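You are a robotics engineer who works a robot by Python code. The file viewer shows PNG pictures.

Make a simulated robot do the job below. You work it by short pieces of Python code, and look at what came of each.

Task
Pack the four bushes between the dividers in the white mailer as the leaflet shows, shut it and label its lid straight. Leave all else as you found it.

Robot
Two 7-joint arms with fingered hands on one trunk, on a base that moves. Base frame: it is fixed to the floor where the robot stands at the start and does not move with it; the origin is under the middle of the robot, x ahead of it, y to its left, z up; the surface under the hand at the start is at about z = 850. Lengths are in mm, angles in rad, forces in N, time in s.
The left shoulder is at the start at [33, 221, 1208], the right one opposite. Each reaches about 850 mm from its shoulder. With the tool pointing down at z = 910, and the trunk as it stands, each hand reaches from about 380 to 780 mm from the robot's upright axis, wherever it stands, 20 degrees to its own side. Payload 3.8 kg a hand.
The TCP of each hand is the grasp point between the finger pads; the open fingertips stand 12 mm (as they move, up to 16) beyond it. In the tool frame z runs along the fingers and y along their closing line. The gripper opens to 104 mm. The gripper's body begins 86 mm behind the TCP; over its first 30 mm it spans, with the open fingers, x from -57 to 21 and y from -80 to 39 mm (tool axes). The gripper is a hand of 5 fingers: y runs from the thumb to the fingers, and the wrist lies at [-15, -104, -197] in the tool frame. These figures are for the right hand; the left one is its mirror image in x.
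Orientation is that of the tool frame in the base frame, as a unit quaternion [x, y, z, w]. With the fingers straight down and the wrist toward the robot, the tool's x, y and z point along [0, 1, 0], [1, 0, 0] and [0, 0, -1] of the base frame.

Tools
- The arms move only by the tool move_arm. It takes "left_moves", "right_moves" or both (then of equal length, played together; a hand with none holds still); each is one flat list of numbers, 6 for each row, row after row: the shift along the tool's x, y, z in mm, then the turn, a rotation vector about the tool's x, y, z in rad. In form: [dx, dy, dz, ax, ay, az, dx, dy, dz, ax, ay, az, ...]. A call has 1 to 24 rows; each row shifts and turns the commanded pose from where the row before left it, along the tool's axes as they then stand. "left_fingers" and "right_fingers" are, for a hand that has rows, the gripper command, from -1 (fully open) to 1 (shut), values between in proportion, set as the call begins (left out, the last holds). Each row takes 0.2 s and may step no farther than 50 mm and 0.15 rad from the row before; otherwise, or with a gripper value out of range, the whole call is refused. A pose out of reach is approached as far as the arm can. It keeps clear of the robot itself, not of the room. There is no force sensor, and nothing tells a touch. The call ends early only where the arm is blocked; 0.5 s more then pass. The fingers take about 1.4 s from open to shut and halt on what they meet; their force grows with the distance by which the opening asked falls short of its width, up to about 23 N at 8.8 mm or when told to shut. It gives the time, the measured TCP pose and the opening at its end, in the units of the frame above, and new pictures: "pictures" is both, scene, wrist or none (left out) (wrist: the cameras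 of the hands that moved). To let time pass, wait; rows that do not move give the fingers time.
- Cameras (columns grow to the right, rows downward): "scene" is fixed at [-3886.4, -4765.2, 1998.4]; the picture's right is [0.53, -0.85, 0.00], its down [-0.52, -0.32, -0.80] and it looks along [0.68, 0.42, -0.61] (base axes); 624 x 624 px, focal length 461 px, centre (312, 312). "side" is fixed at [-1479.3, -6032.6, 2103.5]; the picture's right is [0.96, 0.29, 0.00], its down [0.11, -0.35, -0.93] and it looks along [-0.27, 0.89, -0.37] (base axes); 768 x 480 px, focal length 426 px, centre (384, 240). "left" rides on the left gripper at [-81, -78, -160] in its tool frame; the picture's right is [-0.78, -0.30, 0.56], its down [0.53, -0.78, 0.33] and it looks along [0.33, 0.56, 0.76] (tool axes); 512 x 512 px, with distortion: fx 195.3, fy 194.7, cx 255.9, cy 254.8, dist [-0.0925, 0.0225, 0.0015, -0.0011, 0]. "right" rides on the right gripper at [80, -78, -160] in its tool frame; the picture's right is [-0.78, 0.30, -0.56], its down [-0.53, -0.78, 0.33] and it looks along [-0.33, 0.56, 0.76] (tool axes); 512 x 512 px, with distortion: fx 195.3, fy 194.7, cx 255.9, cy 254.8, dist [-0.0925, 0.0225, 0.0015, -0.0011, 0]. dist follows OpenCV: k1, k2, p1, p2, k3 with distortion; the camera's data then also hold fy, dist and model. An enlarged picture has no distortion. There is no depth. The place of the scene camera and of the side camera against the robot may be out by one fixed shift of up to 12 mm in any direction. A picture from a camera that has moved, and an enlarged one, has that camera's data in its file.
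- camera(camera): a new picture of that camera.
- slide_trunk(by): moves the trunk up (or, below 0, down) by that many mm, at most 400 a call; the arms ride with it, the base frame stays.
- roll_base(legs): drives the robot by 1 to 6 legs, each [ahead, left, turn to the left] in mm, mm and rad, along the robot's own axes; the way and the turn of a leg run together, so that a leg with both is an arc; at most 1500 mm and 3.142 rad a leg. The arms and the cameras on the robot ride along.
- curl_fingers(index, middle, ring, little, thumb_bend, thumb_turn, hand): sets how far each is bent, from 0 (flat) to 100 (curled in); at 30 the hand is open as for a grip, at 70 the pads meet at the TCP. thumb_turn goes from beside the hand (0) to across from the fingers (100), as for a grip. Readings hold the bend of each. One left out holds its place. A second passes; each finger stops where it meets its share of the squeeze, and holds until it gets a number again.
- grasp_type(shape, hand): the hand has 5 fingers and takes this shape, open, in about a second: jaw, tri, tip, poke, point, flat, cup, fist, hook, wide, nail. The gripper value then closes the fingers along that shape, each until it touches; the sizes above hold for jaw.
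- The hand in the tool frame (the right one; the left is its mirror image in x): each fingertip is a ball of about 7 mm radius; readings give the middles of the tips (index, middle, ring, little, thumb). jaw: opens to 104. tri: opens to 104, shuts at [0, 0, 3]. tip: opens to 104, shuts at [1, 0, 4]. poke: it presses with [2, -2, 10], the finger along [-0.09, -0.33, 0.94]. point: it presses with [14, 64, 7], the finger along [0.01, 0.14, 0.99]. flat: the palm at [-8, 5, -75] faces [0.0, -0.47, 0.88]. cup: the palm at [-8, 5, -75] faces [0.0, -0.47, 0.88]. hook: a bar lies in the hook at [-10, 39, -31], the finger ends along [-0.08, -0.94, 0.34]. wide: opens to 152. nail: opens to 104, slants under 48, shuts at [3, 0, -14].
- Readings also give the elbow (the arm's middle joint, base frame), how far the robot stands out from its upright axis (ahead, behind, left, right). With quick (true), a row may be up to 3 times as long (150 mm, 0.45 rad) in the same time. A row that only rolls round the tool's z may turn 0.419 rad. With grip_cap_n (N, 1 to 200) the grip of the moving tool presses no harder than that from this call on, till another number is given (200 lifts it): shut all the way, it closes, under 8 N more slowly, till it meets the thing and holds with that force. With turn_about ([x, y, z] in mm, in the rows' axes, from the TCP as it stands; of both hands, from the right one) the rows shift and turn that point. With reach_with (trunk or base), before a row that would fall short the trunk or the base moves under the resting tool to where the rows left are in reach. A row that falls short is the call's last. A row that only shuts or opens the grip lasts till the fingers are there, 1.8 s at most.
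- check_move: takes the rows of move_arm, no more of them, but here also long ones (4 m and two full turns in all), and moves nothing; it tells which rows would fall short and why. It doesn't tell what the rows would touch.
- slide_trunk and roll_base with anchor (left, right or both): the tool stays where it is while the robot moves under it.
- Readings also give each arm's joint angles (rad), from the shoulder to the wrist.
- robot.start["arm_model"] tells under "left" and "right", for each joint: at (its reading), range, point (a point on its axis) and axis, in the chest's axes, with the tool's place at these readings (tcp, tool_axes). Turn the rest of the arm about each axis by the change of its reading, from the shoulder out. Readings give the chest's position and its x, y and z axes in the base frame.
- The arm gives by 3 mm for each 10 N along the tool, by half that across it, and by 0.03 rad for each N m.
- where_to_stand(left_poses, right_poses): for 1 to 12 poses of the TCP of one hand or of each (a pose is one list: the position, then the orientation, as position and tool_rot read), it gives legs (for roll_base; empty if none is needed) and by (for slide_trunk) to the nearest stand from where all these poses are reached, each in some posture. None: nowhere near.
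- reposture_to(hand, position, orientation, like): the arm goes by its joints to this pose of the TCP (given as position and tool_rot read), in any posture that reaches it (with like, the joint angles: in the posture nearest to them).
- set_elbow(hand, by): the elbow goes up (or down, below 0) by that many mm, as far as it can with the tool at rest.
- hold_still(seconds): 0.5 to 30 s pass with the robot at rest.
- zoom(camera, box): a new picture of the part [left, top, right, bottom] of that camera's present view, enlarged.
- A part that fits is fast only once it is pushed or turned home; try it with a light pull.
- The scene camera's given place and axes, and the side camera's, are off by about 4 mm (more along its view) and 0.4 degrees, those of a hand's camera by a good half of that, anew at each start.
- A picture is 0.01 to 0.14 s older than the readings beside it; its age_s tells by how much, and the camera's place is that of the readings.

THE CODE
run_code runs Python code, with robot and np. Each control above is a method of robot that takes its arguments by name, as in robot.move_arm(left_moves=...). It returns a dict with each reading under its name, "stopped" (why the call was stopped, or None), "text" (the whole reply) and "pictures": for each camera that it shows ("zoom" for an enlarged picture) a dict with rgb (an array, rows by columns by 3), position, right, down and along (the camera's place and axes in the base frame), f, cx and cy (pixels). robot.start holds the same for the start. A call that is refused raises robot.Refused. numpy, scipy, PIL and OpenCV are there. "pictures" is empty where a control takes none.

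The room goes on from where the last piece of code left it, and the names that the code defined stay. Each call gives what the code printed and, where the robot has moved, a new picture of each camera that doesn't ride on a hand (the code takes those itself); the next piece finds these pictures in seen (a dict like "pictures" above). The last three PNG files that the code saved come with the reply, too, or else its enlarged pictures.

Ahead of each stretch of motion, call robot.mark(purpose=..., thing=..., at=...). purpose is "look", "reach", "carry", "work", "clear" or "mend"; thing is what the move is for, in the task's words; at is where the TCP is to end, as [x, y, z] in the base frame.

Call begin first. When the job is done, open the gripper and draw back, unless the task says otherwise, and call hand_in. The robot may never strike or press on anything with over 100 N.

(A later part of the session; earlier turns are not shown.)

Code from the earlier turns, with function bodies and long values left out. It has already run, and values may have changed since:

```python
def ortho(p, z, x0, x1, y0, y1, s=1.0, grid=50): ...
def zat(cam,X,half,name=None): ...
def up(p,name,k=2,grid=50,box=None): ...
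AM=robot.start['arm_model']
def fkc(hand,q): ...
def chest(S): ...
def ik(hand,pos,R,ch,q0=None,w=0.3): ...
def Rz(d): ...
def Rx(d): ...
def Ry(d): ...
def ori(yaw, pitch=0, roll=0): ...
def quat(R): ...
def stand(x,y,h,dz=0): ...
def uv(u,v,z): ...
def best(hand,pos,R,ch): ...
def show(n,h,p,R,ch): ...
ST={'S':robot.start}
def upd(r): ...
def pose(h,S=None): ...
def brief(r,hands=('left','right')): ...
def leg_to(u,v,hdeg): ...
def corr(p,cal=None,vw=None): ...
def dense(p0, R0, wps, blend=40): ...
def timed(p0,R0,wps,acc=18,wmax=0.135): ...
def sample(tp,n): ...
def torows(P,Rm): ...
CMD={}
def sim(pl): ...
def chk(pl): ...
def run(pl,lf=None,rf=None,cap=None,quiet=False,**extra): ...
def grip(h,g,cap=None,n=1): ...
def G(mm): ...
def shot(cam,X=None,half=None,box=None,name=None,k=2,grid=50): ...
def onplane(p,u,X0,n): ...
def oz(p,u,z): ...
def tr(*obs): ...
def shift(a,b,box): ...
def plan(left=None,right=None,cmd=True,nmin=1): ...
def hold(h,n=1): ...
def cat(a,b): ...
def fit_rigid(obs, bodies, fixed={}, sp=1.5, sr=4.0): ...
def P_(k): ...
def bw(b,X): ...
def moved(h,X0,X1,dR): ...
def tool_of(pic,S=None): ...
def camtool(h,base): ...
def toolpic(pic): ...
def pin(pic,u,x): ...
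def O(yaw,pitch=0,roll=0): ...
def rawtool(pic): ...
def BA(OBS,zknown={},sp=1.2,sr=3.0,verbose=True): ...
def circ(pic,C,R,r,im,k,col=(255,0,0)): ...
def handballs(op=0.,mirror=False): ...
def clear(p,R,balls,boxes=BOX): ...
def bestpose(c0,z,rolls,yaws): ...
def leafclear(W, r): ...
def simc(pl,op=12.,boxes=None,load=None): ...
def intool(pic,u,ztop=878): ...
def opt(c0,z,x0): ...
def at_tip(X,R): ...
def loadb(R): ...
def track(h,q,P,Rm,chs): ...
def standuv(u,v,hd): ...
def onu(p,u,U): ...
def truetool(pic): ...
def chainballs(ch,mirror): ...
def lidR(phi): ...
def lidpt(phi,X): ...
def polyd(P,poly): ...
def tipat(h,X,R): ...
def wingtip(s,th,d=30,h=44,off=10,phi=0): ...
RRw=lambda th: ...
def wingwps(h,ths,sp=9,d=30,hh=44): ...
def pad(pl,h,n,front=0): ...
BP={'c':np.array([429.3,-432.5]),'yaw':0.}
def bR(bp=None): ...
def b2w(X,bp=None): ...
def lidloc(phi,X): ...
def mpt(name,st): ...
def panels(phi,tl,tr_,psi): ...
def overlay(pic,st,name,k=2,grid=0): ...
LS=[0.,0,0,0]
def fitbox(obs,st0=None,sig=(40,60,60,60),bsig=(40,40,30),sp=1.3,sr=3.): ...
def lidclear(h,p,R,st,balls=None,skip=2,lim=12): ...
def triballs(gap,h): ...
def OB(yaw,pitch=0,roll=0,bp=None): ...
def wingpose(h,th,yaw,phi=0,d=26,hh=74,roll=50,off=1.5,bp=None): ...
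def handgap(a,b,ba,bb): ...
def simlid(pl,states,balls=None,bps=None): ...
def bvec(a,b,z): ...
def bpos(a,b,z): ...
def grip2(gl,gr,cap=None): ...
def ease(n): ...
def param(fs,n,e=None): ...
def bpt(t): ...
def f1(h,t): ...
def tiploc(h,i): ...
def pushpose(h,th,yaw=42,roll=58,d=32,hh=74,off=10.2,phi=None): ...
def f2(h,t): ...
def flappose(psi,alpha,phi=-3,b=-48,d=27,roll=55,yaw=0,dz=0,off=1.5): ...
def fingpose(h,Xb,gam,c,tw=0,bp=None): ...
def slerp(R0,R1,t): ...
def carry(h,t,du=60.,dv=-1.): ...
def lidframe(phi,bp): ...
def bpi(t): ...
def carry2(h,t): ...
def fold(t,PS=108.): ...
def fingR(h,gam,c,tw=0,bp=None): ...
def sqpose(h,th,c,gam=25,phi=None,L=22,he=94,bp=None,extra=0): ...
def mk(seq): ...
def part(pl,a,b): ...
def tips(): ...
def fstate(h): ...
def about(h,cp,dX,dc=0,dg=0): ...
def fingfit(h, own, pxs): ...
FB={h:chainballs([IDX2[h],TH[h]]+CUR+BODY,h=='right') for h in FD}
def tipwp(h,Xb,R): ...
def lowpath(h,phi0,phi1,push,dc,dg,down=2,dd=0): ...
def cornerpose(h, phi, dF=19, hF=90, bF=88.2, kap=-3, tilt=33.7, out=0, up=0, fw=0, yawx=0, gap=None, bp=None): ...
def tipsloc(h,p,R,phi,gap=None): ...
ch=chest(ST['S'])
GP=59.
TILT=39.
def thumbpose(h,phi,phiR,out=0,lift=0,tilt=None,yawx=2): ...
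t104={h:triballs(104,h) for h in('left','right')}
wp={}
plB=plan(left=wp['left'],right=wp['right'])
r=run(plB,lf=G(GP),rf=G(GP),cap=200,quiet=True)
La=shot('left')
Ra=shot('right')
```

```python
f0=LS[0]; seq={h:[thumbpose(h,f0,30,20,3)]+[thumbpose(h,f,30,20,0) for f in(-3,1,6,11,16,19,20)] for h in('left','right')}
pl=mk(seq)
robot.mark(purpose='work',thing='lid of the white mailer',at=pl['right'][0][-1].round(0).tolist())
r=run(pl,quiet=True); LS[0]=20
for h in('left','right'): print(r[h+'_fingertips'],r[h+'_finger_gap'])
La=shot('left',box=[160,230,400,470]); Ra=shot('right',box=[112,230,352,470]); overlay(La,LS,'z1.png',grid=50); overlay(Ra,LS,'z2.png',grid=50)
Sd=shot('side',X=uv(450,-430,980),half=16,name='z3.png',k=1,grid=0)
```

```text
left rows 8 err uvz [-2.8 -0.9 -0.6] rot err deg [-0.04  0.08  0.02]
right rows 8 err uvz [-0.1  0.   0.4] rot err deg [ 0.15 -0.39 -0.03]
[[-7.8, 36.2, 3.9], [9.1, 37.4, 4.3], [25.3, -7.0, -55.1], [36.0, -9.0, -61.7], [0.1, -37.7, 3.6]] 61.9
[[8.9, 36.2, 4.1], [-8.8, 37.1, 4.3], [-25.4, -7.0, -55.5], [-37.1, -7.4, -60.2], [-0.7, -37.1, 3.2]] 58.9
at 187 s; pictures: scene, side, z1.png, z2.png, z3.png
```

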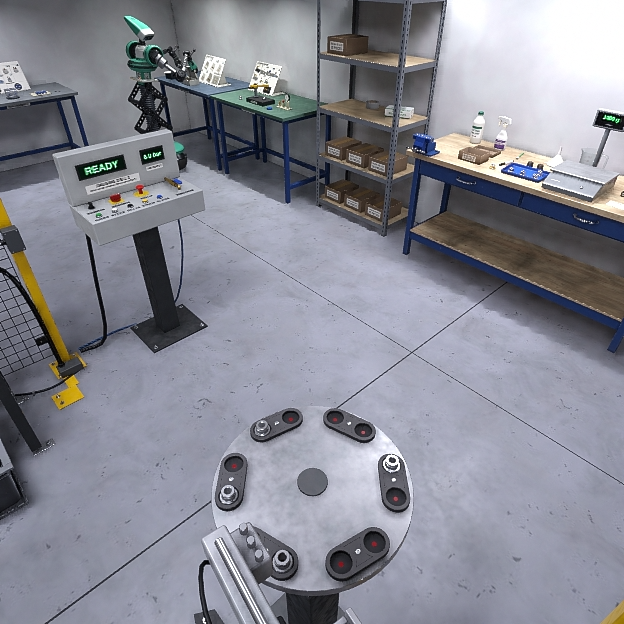

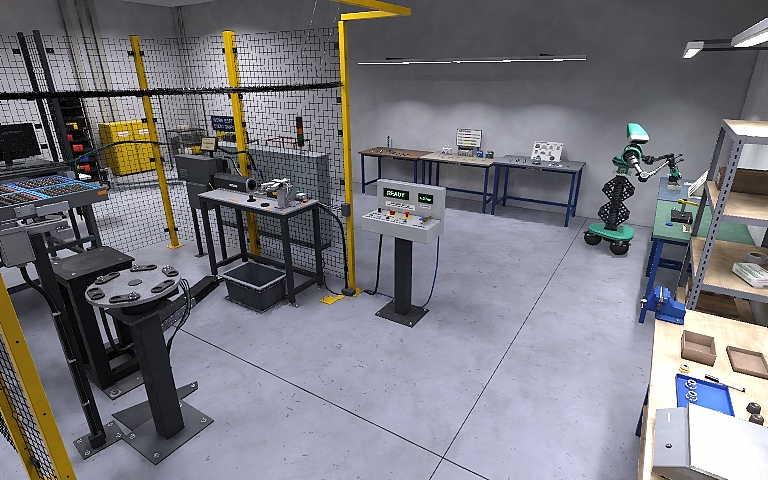

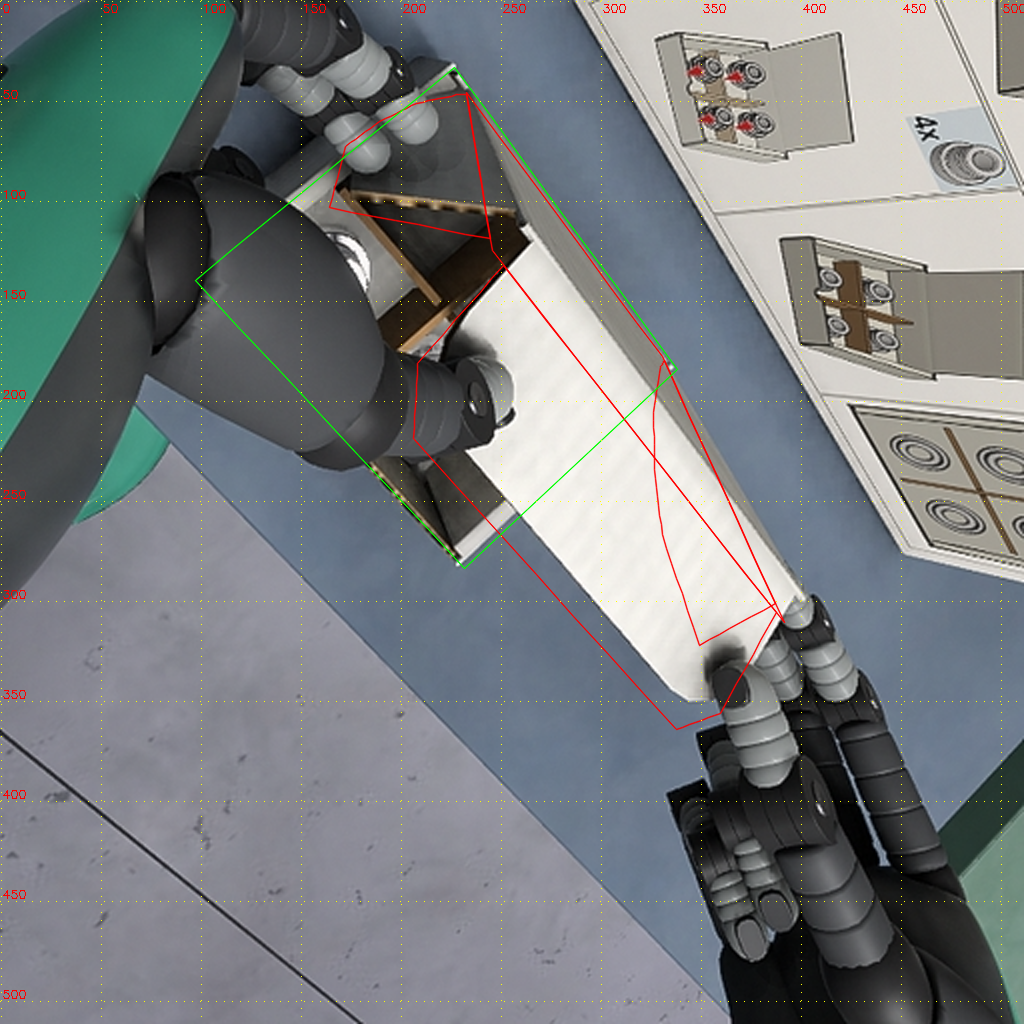

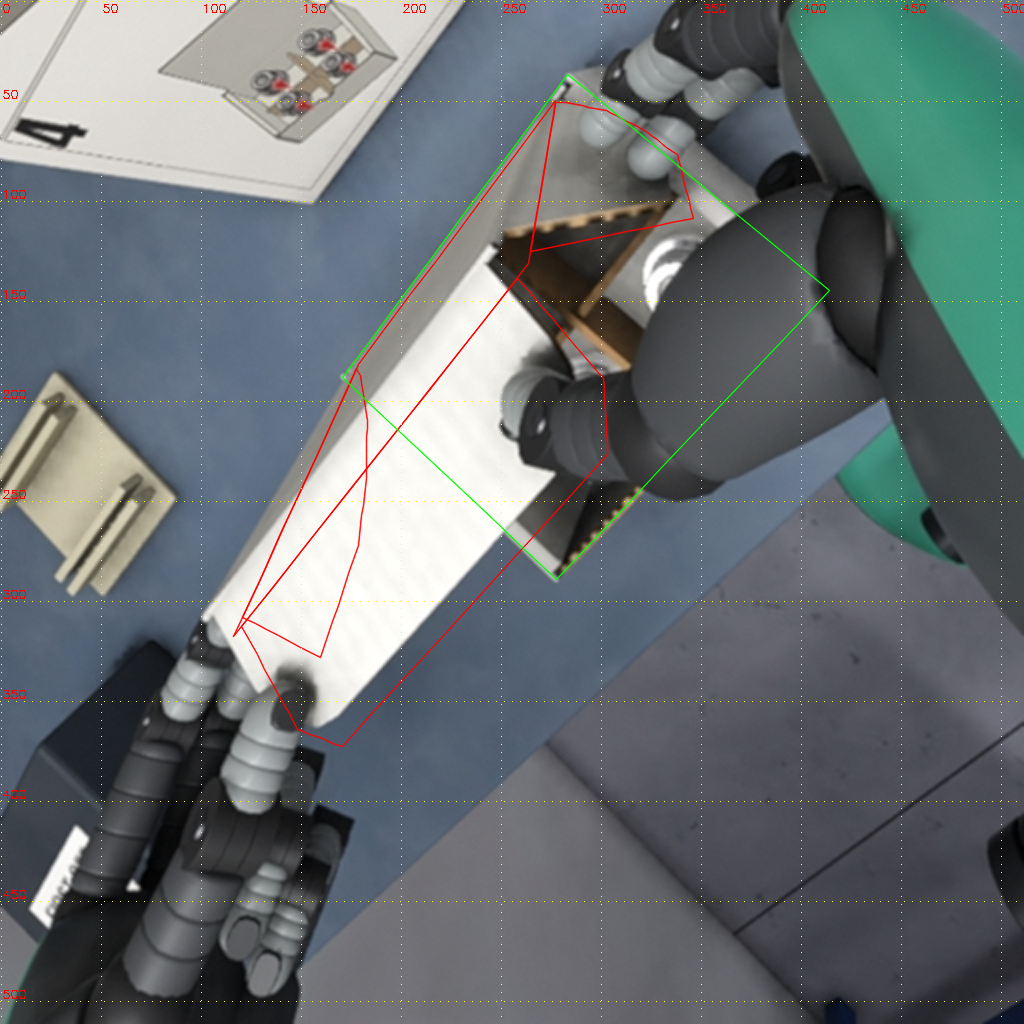

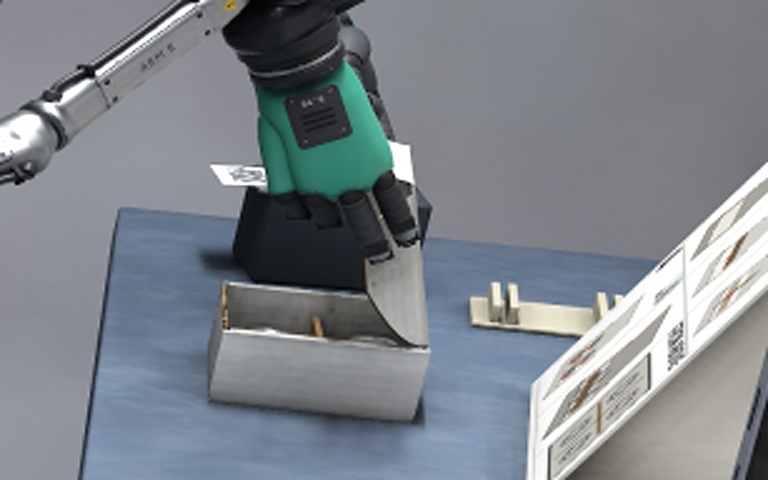

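```python
obs=[(La,(227,32),'oBL'),(La,(229,284),'oFR'),(La,(338,184),'oBR'),(La,(263,113),('lid',78,124,1.5)),(La,(404,299),('lid',-78,124,3)),(La,(173,95),('wL',43,102,1.5)),(La,(337,346),('flap',-61,44,3)),
     (Ra,(285,37),'oBR'),(Ra,(277,290),'oFL'),(Ra,(171,188),'oBL'),(Ra,(247,124),('lid',-78,124,1.5)),(Ra,(101,308),('lid',78,124,3)),(Ra,(337,102),('wR',43,102,1.5)),(Ra,(167,360),('flap',61,44,3))]
fitbox(obs,sig=(10,10,10,15))
for h in('left','right'):
    tl=tipsloc(h,*pose(h),LS[0]); n_,_,h_=tl[2]; ps=np.radians(LS[3]); print(h,tl,'thumb d,off',round(-n_*np.sin(ps)+(h_-124)*np.cos(ps),1),round(n_*np.cos(ps)+(h_-124)*np.sin(ps),1))
overlay(La,LS,'z1.png'); overlay(Ra,LS,'z2.png')
```

```text
res [0.2 1.3 0.9 0.9 1.4 0.2 0.5 0.6 0.3 0.2 0.9 0.8 0.5 1.2]
box [ 416.3 -425.1    0.2] phi,wL,wR,flap [16.3 54.8 51.5 71.9] [[0.1, 0.2, -0.9, -0.3, 0.6, -0.3], [-0.1, -0.1, 0.0, -0.1, -1.2, 0.5]]
left [[-10.0, 107.0, 91.0], [-27.0, 106.0, 88.0], [-27.0, 61.0, 146.0]] thumb d,off 32.5 12.5
right [[-5.0, -109.0, 91.0], [-22.0, -109.0, 88.0], [-23.0, -64.0, 146.0]] thumb d,off 28.7 13.7
at 187 s; pictures: z1.png, z2.png
```

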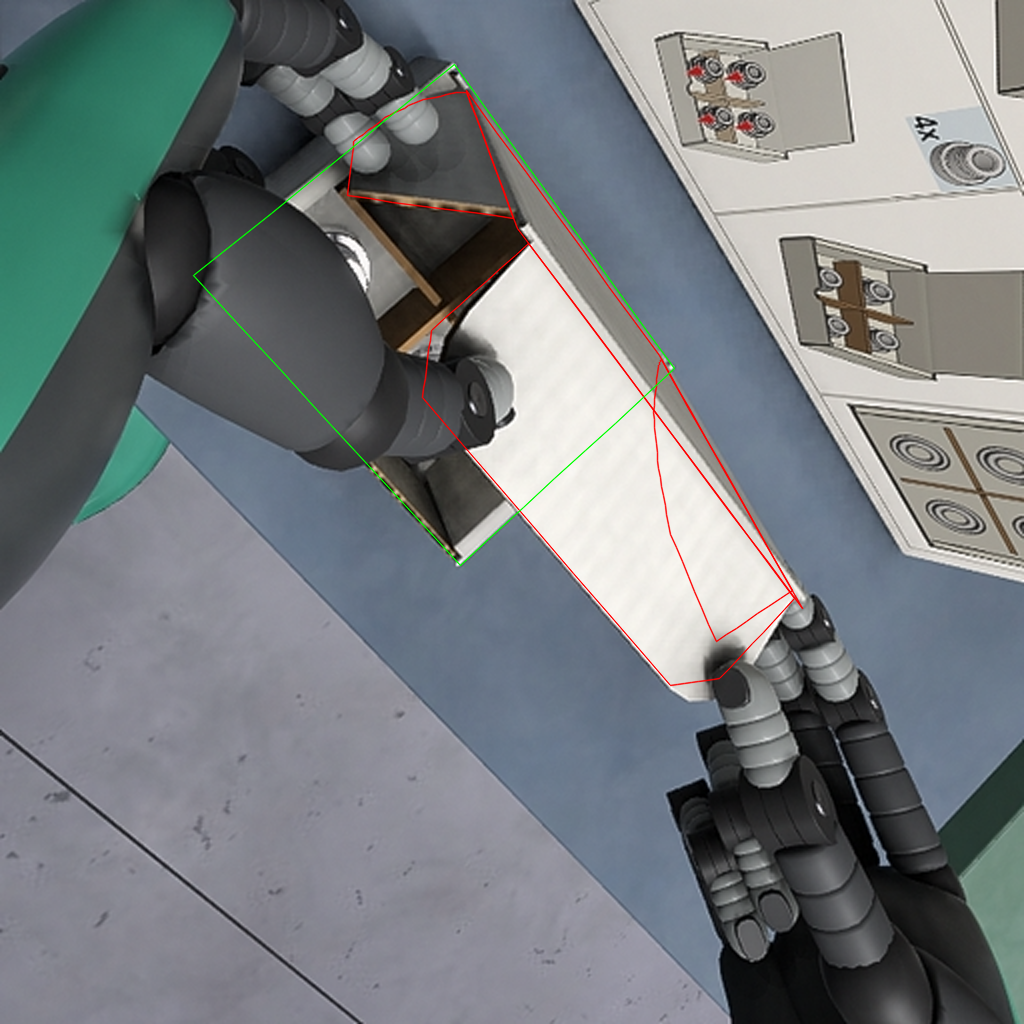

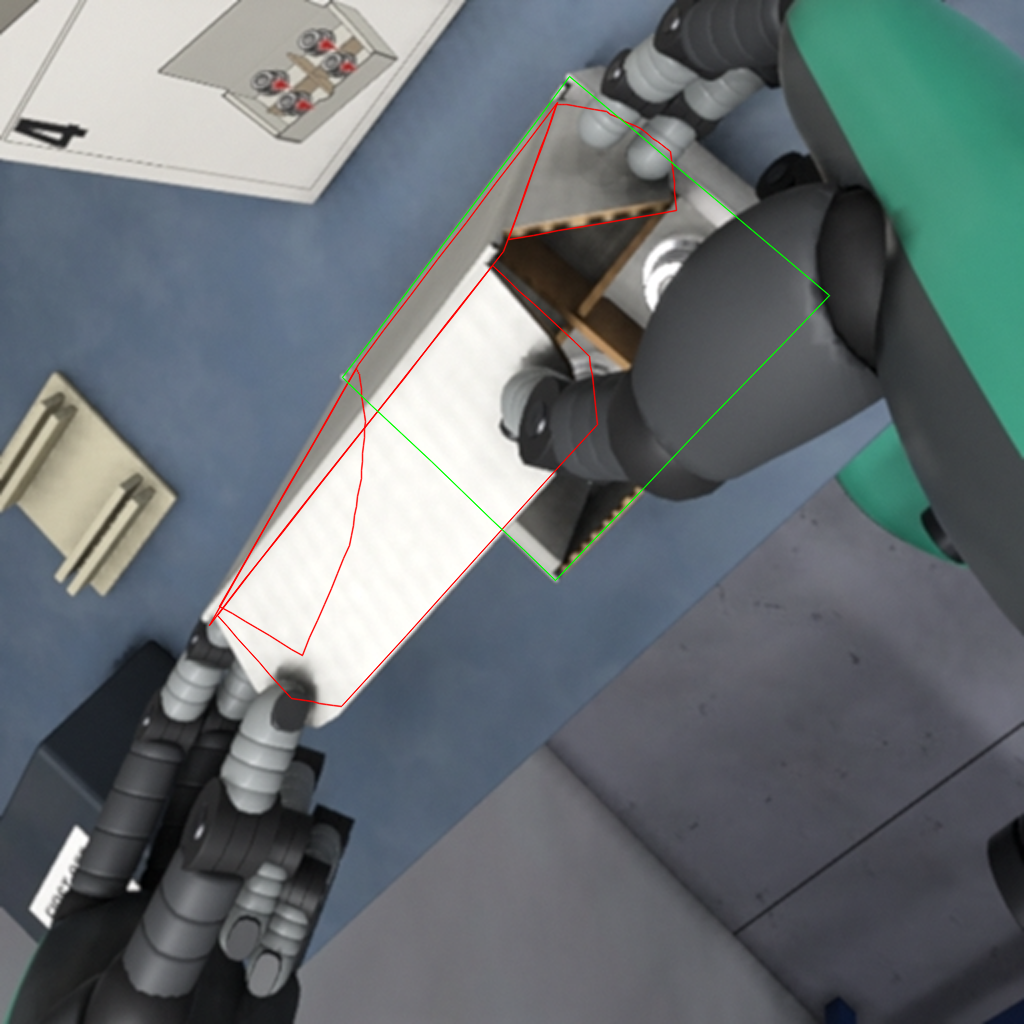

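```python
TT=np.array([0,-7-GP/2,2.8])
def thp(h,phi,n,hh,b,phiR,yawx=2):
    s=1 if h=='left' else -1; _,R=cornerpose(h,phiR,tilt=TILT,yawx=yawx); o,F_=lidframe(phi,BP); return o+F_@np.array([n,s*b,hh])-R@TT,R
print({h:tipsloc(h,*CMD[h],LS[0]) for h in CMD})
f0=LS[0]
#        phi   nL    hL     nR    hR    b  phiR
rows=[(f0, -23.5,145.5,-19.5,146.5,63,30),(f0,-23.5,145.5,-10,142,63,30),(f0,-23.5,145.5,-3.5,137,63,30),(18,-19.5,145.5,-2,137,63,29.5),(21.5,-11.5,143,-2,137,62,29),(25.5,-3,138,-2,137,60,28),
      (29,-2,137,-2,137,56,27),(32,-2,137,-2,137,51,26),(34.5,-2,137,-2,137,46,25.3),(36.3,-2,137,-2,137,42,25),(37,-2,137,-2,137,40.5,25)]
seq={'left':[thp('left',r_[0],r_[1],r_[2],r_[5],r_[6]) for r_ in rows],'right':[thp('right',r_[0],r_[3],r_[4],r_[5],r_[6]) for r_ in rows]}
pl=mk(seq); sim(pl); chk(pl)
for r_,a,b in zip(rows,seq['left'],seq['right']): print(r_[0],tipsloc('left',*a,r_[0]),tipsloc('right',*b,r_[0]))
b=triballs(GP,'right'); bn=b.copy(); bn[[*range(0,4),*range(15,19),*range(30,34)],3]=-50
for phi,phiR in((37,25),(45,27),(55,36),(62,43)): p,R=thp('right',phi,-2,137,40.5,phiR); print(phi,tipsloc('right',p,R,phi),lidclear('right',p,R,(phi,90,90,58),b),lidclear('right',p,R,(phi,90,90,58),bn))
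```

```text
{'left': [[-7.0, 108.0, 91.0], [-24.0, 107.0, 88.0], [-24.0, 62.0, 146.0]], 'right': [[-5.0, -109.0, 91.0], [-23.0, -109.0, 87.0], [-23.0, -64.0, 146.0]]}
left rows 11 ik err 0.0 margin 0.44 j 7 elbow low [ 127.  -19. 1071.] end [ 127.  -19. 1071.] [ 0.98  0.7  -0.91  1.99  0.96 -1.51  2.57]
right rows 11 ik err 0.0 margin 0.32 j 6 elbow low [ 103. -777. 1013.] end [ 103. -777. 1013.] [ 0.69  0.58 -0.54  2.03  0.81 -1.69  2.36]
every row is in reach
left fingertips at the last pose, as now bent (base frame): [[318.0, -437.0, 964.0], [303.0, -433.0, 957.0], [266.0, -405.0, 1017.0], [255.0, -398.0, 1018.0], [279.0, -475.0, 1015.0]]
right fingertips at the last pose, as now bent (base frame): [[277.0, -603.0, 966.0], [261.0, -599.0, 958.0], [216.0, -605.0, 1018.0], [203.0, -606.0, 1018.0], [261.0, -552.0, 1016.0]]
16.338747438705482 [[-6.0, 108.0, 90.0], [-23.0, 108.0, 87.0], [-23.0, 63.0, 145.0]] [[-2.0, -108.0, 91.0], [-19.0, -108.0, 88.0], [-20.0, -63.0, 146.0]]
16.338747438705482 [[-6.0, 108.0, 90.0], [-23.0, 108.0, 87.0], [-23.0, 63.0, 145.0]] [[7.0, -108.0, 87.0], [-10.0, -108.0, 84.0], [-10.0, -63.0, 142.0]]
16.338747438705482 [[-6.0, 108.0, 90.0], [-23.0, 108.0, 87.0], [-23.0, 63.0, 145.0]] [[14.0, -108.0, 82.0], [-3.0, -108.0, 79.0], [-3.0, -63.0, 137.0]]
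18 [[-4.0, 108.0, 90.0], [-21.0, 108.0, 87.0], [-19.0, 63.0, 145.0]] [[13.0, -108.0, 81.0], [-4.0, -108.0, 79.0], [-2.0, -63.0, 137.0]]
21.5 [[-0.0, 107.0, 86.0], [-18.0, 107.0, 85.0], [-11.0, 62.0, 143.0]] [[9.0, -107.0, 80.0], [-8.0, -107.0, 79.0], [-2.0, -62.0, 137.0]]
25.5 [[3.0, 105.0, 80.0], [-14.0, 105.0, 81.0], [-3.0, 60.0, 138.0]] [[4.0, -105.0, 79.0], [-13.0, -105.0, 80.0], [-2.0, -60.0, 137.0]]
29 [[-0.0, 101.0, 79.0], [-18.0, 101.0, 81.0], [-2.0, 56.0, 137.0]] [[-0.0, -101.0, 79.0], [-18.0, -101.0, 81.0], [-2.0, -56.0, 137.0]]
32 [[-4.0, 96.0, 79.0], [-21.0, 96.0, 82.0], [-2.0, 51.0, 137.0]] [[-4.0, -96.0, 79.0], [-21.0, -96.0, 82.0], [-2.0, -51.0, 137.0]]
34.5 [[-7.0, 91.0, 79.0], [-24.0, 91.0, 83.0], [-2.0, 46.0, 137.0]] [[-7.0, -91.0, 79.0], [-24.0, -91.0, 83.0], [-2.0, -46.0, 137.0]]
36.3 [[-9.0, 87.0, 80.0], [-26.0, 87.0, 84.0], [-2.0, 42.0, 137.0]] [[-9.0, -87.0, 80.0], [-26.0, -87.0, 84.0], [-2.0, -42.0, 137.0]]
37 [[-10.0, 86.0, 80.0], [-27.0, 85.0, 84.0], [-2.0, 40.0, 137.0]] [[-10.0, -86.0, 80.0], [-27.0, -85.0, 84.0], [-2.0, -40.0, 137.0]]
37 [[-10.0, -86.0, 80.0], [-27.0, -85.0, 84.0], [-2.0, -40.0, 137.0]] {'lid': (5.7, 'thb0'), 'wR': (-3.1, 'mid0'), 'flap': (-0.5, 'thb0')} {'wR': (10.9, 'mid4'), 'flap': (8.7, 'ring4')}
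45 [[-16.0, -86.0, 81.0], [-32.0, -85.0, 87.0], [-2.0, -41.0, 137.0]] {'lid': (5.7, 'thb0'), 'wR': (-3.1, 'mid0'), 'flap': (-0.5, 'thb0')} {'wR': (10.9, 'mid4'), 'flap': (8.4, 'ring4')}
55 [[-17.0, -86.0, 81.0], [-33.0, -85.0, 88.0], [-2.0, -40.0, 137.0]] {'lid': (5.7, 'thb0'), 'wR': (-3.1, 'mid0'), 'flap': (-0.5, 'thb0')} {'wR': (10.9, 'mid4'), 'flap': (8.3, 'ring4')}
62 [[-17.0, -86.0, 81.0], [-33.0, -85.0, 88.0], [-2.0, -41.0, 137.0]] {'lid': (5.7, 'thb0'), 'wR': (-3.1, 'mid0'), 'flap': (-0.5, 'thb0'), 'right': (3.3, '')} {'wR': (10.9, 'mid4'), 'flap': (8.3, 'ring4'), 'right': (5.9, '')}
at 187 s; pictures: scene, side
```

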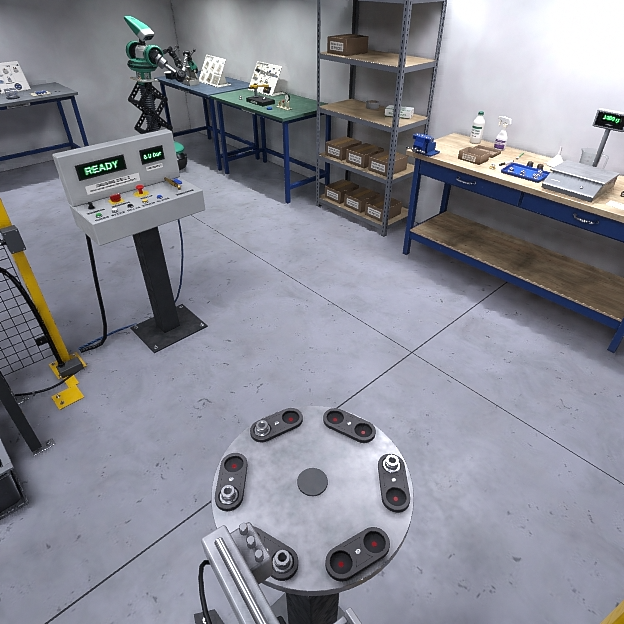

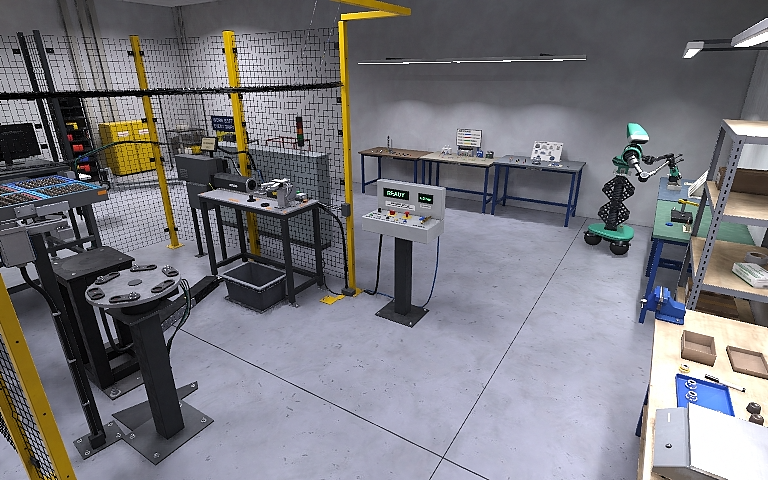

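```python
HT=138.5
rows=[(f0, -23.8,145.7,-19.5,147,63,30),(f0,-23.8,145.7,-10,143,63,30),(f0,-23.8,145.7,-3.5,HT,63,30),(18,-19.5,146,-2,HT,63,29.5),(21.5,-11.5,144,-2,HT,62,29),(25.5,-3,HT+1,-2,HT,60,28),
      (29,-2,HT,-2,HT,56,27),(32,-2,HT,-2,HT,51,26),(34.5,-2,HT,-2,HT,46,25.3),(36.3,-2,HT,-2,HT,42,25),(37,-2,HT,-2,HT,40.5,25)]
seq={'left':[thp('left',r_[0],r_[1],r_[2],r_[5],r_[6]) for r_ in rows],'right':[thp('right',r_[0],r_[3],r_[4],r_[5],r_[6]) for r_ in rows]}
pl=mk(seq)
robot.mark(purpose='work',thing='lid of the white mailer',at=pl['right'][0][-1].round(0).tolist())
r=run(pl,quiet=True); LS[:]=[37,90,90,60]
for h in('left','right'): print(r[h+'_fingertips'],r[h+'_finger_gap'])
La=shot('left',box=[170,210,410,450]); Ra=shot('right',box=[102,210,342,450]); overlay(La,LS,'z1.png',grid=50); overlay(Ra,LS,'z2.png',grid=50)
Sd=shot('side',X=uv(430,-430,960),half=16,name='z3.png',k=1,grid=0)
```

```text
left rows 11 err uvz [-1.   0.6  0.6] rot err deg [-0.25 -0.33  0.07]
right rows 11 err uvz [-0.3 -1.2  2. ] rot err deg [ 0.1  -0.18 -0.17]
[[-9.2, 30.4, 4.2], [8.9, 31.3, 3.7], [25.7, -7.1, -56.7], [35.5, -7.3, -63.1], [-0.4, -34.5, 2.8]] 49.7
[[8.9, 36.2, 4.1], [-8.8, 37.1, 4.3], [-25.4, -7.0, -55.5], [-37.1, -7.4, -60.2], [-0.2, -38.7, 3.1]] 59.3
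at 189 s; pictures: scene, side, z1.png, z2.png, z3.png
```

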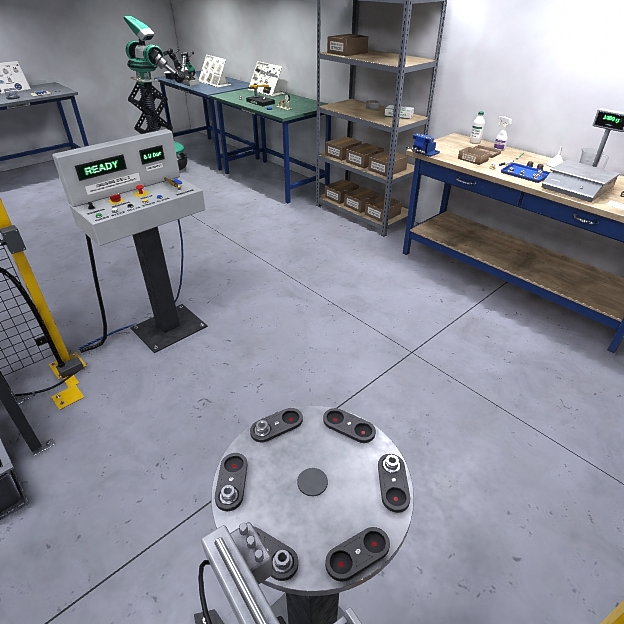

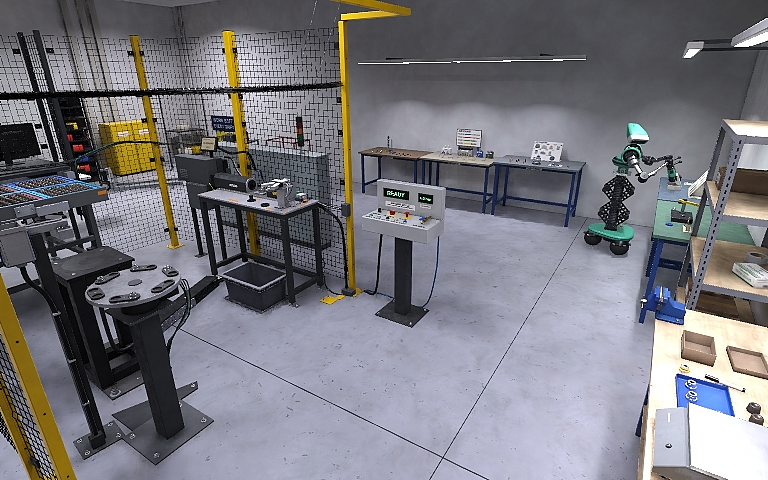

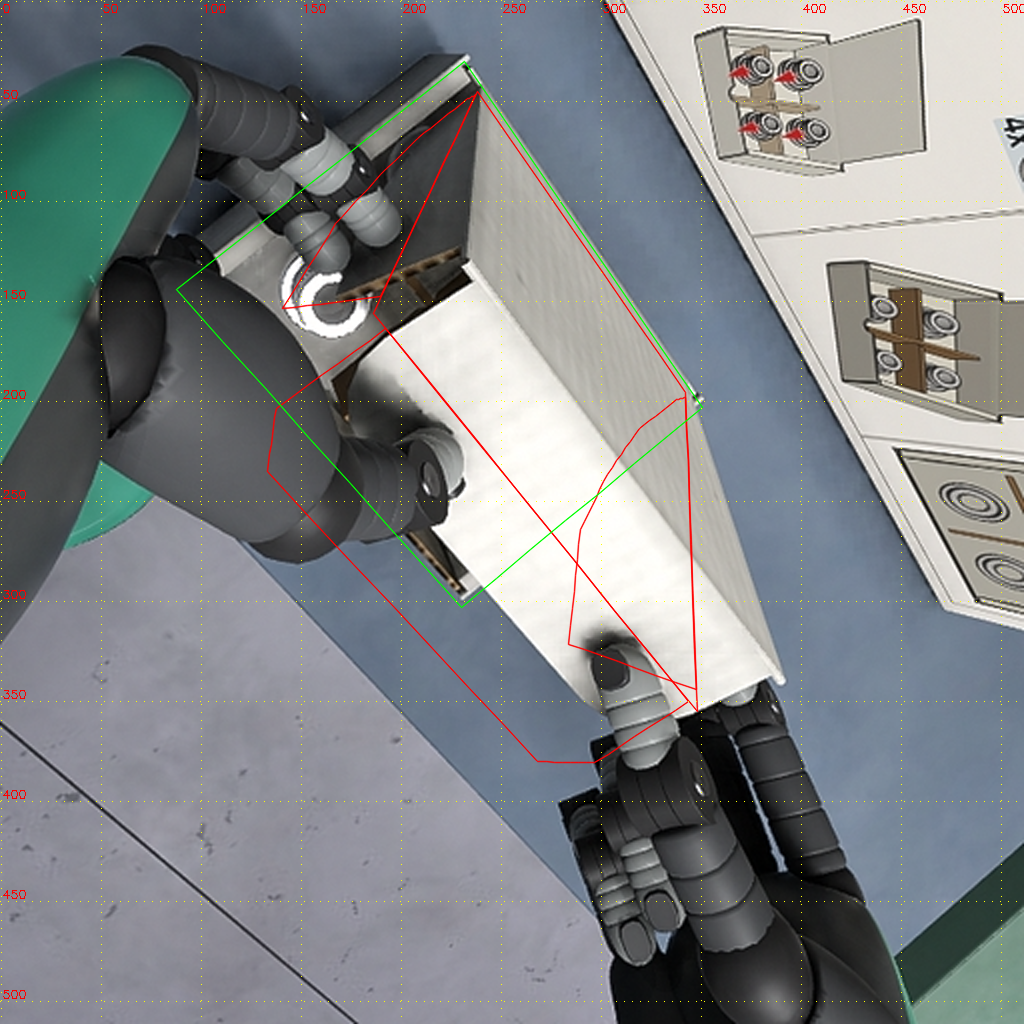

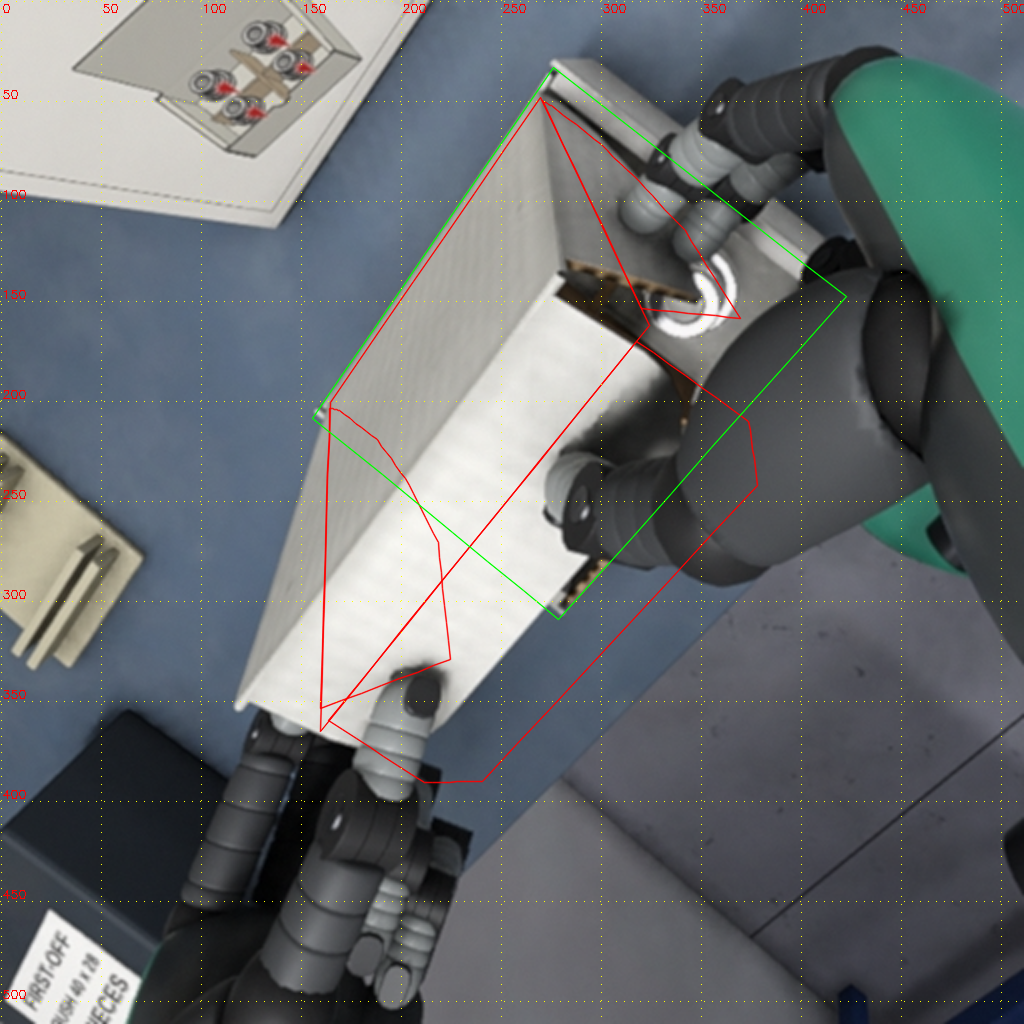

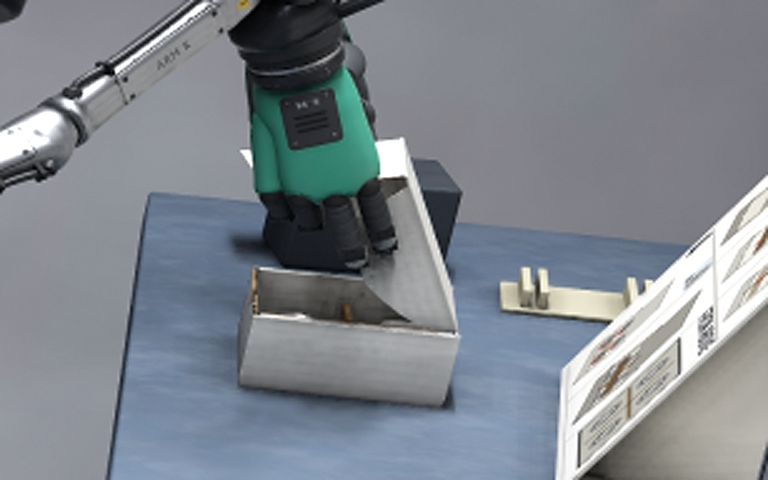

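```python
LS[:]=[26,97,97,85]
obs=[(La,(233,28),'oBL'),(La,(232,300),'oFR'),(La,(351,200),'oBR'),(La,(234,131),('lid',78,124,1.5)),(La,(392,340),('lid',-78,124,3)),(La,(170,150),('wL',43,102,1.5)),(La,(303,354),('flap',-61,44,3)),
     (Ra,(276,31),'oBR'),(Ra,(280,309),'oFL'),(Ra,(157,207),'oBL'),(Ra,(280,137),('lid',-78,124,1.5)),(Ra,(118,353),('lid',78,124,3)),(Ra,(348,150),('wR',43,102,1.5)),(Ra,(213,369),('flap',61,44,3))]
fitbox(obs,sig=(10,20,20,20))
def realtips():
    for h in('left','right'):
        p,R=pose(h); o,F_=lidframe(LS[0],BP); t=np.array(ST['S'][h+'_fingertips'])[[0,1,4]]; L_=(t@R.T+p-o)@F_; n_,_,h_=L_[2]; ps=np.radians(LS[3])
        print(h,L_.round(0).tolist(),'thumb d,off',round(-n_*np.sin(ps)+(h_-124)*np.cos(ps),1),round(n_*np.cos(ps)+(h_-124)*np.sin(ps),1))
realtips()
La2=shot('left',box=[170,210,410,450]); Ra2=shot('right',box=[102,210,342,450]); overlay(La2,LS,'z1.png'); overlay(Ra2,LS,'z2.png')
```

```text
res [0.3 1.  0.6 0.8 1.4 0.6 0.5 0.1 1.7 0.2 0.3 1.6 0.7 1.2]
box [ 418.6 -425.8    0.5] phi,wL,wR,flap [26.8 97.  92.1 84.7] [[-0.1, 1.1, -2.3, -0.6, 1.7, -0.5], [-1.1, -0.0, -0.9, 0.6, -1.7, 1.4]]
left [[-26.0, 83.0, 84.0], [-44.0, 83.0, 85.0], [-29.0, 43.0, 136.0]] thumb d,off 30.0 9.7
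right [[-26.0, -86.0, 81.0], [-44.0, -86.0, 82.0], [-28.0, -39.0, 141.0]] thumb d,off 29.6 13.9
at 189 s; pictures: z1.png, z2.png
```

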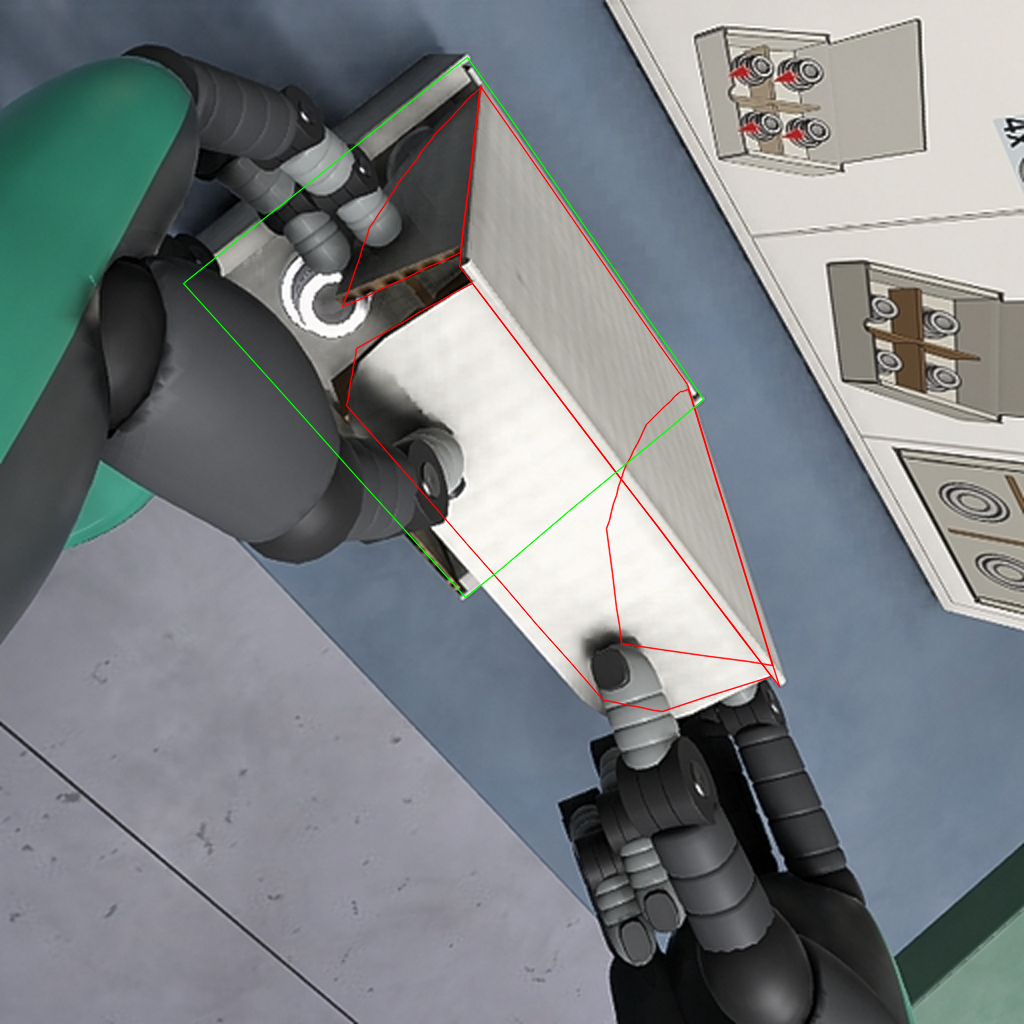

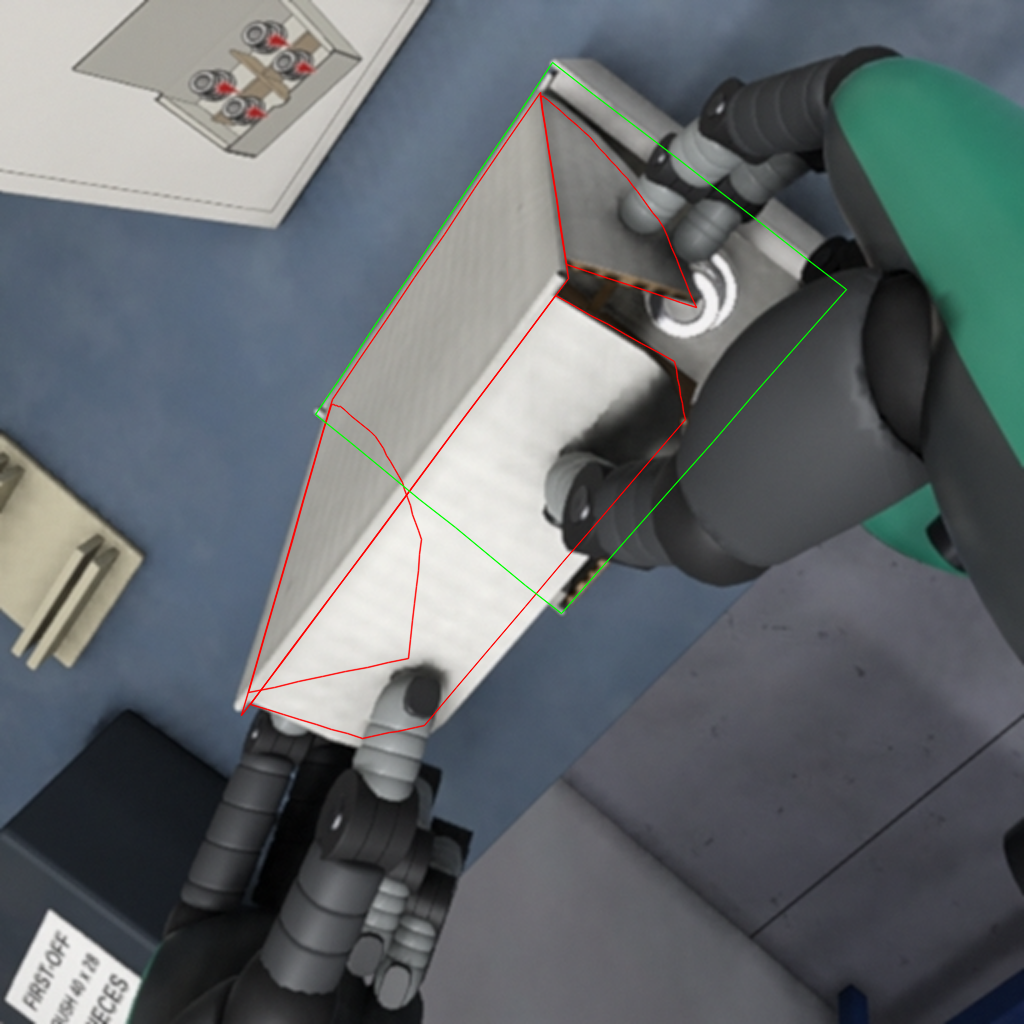

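```python
f0=LS[0]; TTa={h:np.array(ST['S'][h+'_fingertips'][4]) for h in CMD}; MTa={h:np.array(ST['S'][h+'_fingertips'][1]) for h in CMD}
TTa['left']=np.array([0,-35.,2.8]); TTa['right']=np.array([0,-38.,3])
def lidxyz(h,t,phi=None):
    p,R=CMD[h]; o,F_=lidframe(LS[0] if phi is None else phi,BP); return F_.T@(p+R@t-o)
def thp2(h,phi,X,phiR,yawx=2):
    _,R=cornerpose(h,phiR,tilt=TILT,yawx=yawx); o,F_=lidframe(phi,BP); return o+F_@np.array(X)-R@TTa[h],R
X0={h:lidxyz(h,TTa[h]) for h in CMD}; print(X0,{h:lidxyz(h,MTa[h]) for h in CMD})
def retreat(h,t):
    s=1 if h=='left' else -1; n=X0[h][0]+(5-X0[h][0])*t; hh=X0[h][2]+(135.5-X0[h][2])*t**3; b=X0[h][1]+s*(3.2 if h=='left' else 2.5)*min(1,2*t)
    return thp2(h,f0,(n,b,hh),25-11*t,2+3*t)
pl=param({h:(lambda t,h=h:retreat(h,t)) for h in('left','right')},6); sim(pl); chk(pl)
for h in pl:
    o,F_=lidframe(f0,BP); print(h,((np.array(ST['S'][h+'_fingertips'])[[0,1,4]]@pl[h][1][-1].T+pl[h][0][-1]-o)@F_).round(1).tolist())
```

```text
{'left': array([-28.59628969,  42.31492141, 135.75819877]), 'right': array([-28.66112434, -38.52534501, 138.11530882])} {'left': array([-43.06957605,  82.86453268,  84.55309153]), 'right': array([-44.14964966, -84.38923678,  80.01411248])}
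left rows 6 ik err 0.0 margin 0.37 j 6 elbow low [ 128.  -20. 1075.] end [ 154.  -45. 1087.] [ 1.09  0.59 -0.88  1.76  1.13 -1.64  2.54]
right rows 6 ik err 0.0 margin 0.17 j 6 elbow low [ 105. -774. 1014.] end [ 140. -749. 1032.] [ 0.84  0.47 -0.53  1.79  0.92 -1.84  2.37]
every row is in reach
left fingertips at the last pose, as now bent (base frame): [[334.0, -442.0, 980.0], [317.0, -438.0, 976.0], [293.0, -409.0, 1039.0], [283.0, -403.0, 1041.0], [310.0, -477.0, 1030.0]]
right fingertips at the last pose, as now bent (base frame): [[294.0, -610.0, 975.0], [277.0, -605.0, 970.0], [243.0, -614.0, 1037.0], [231.0, -614.0, 1039.0], [290.0, -561.0, 1031.0]]
left [[-3.6, 86.0, 84.0], [-21.2, 85.4, 88.6], [5.3, 45.9, 135.0]]
right [[-6.2, -87.2, 77.8], [-23.4, -86.1, 81.8], [5.0, -40.5, 136.0]]
at 189 s; pictures: scene, side
```

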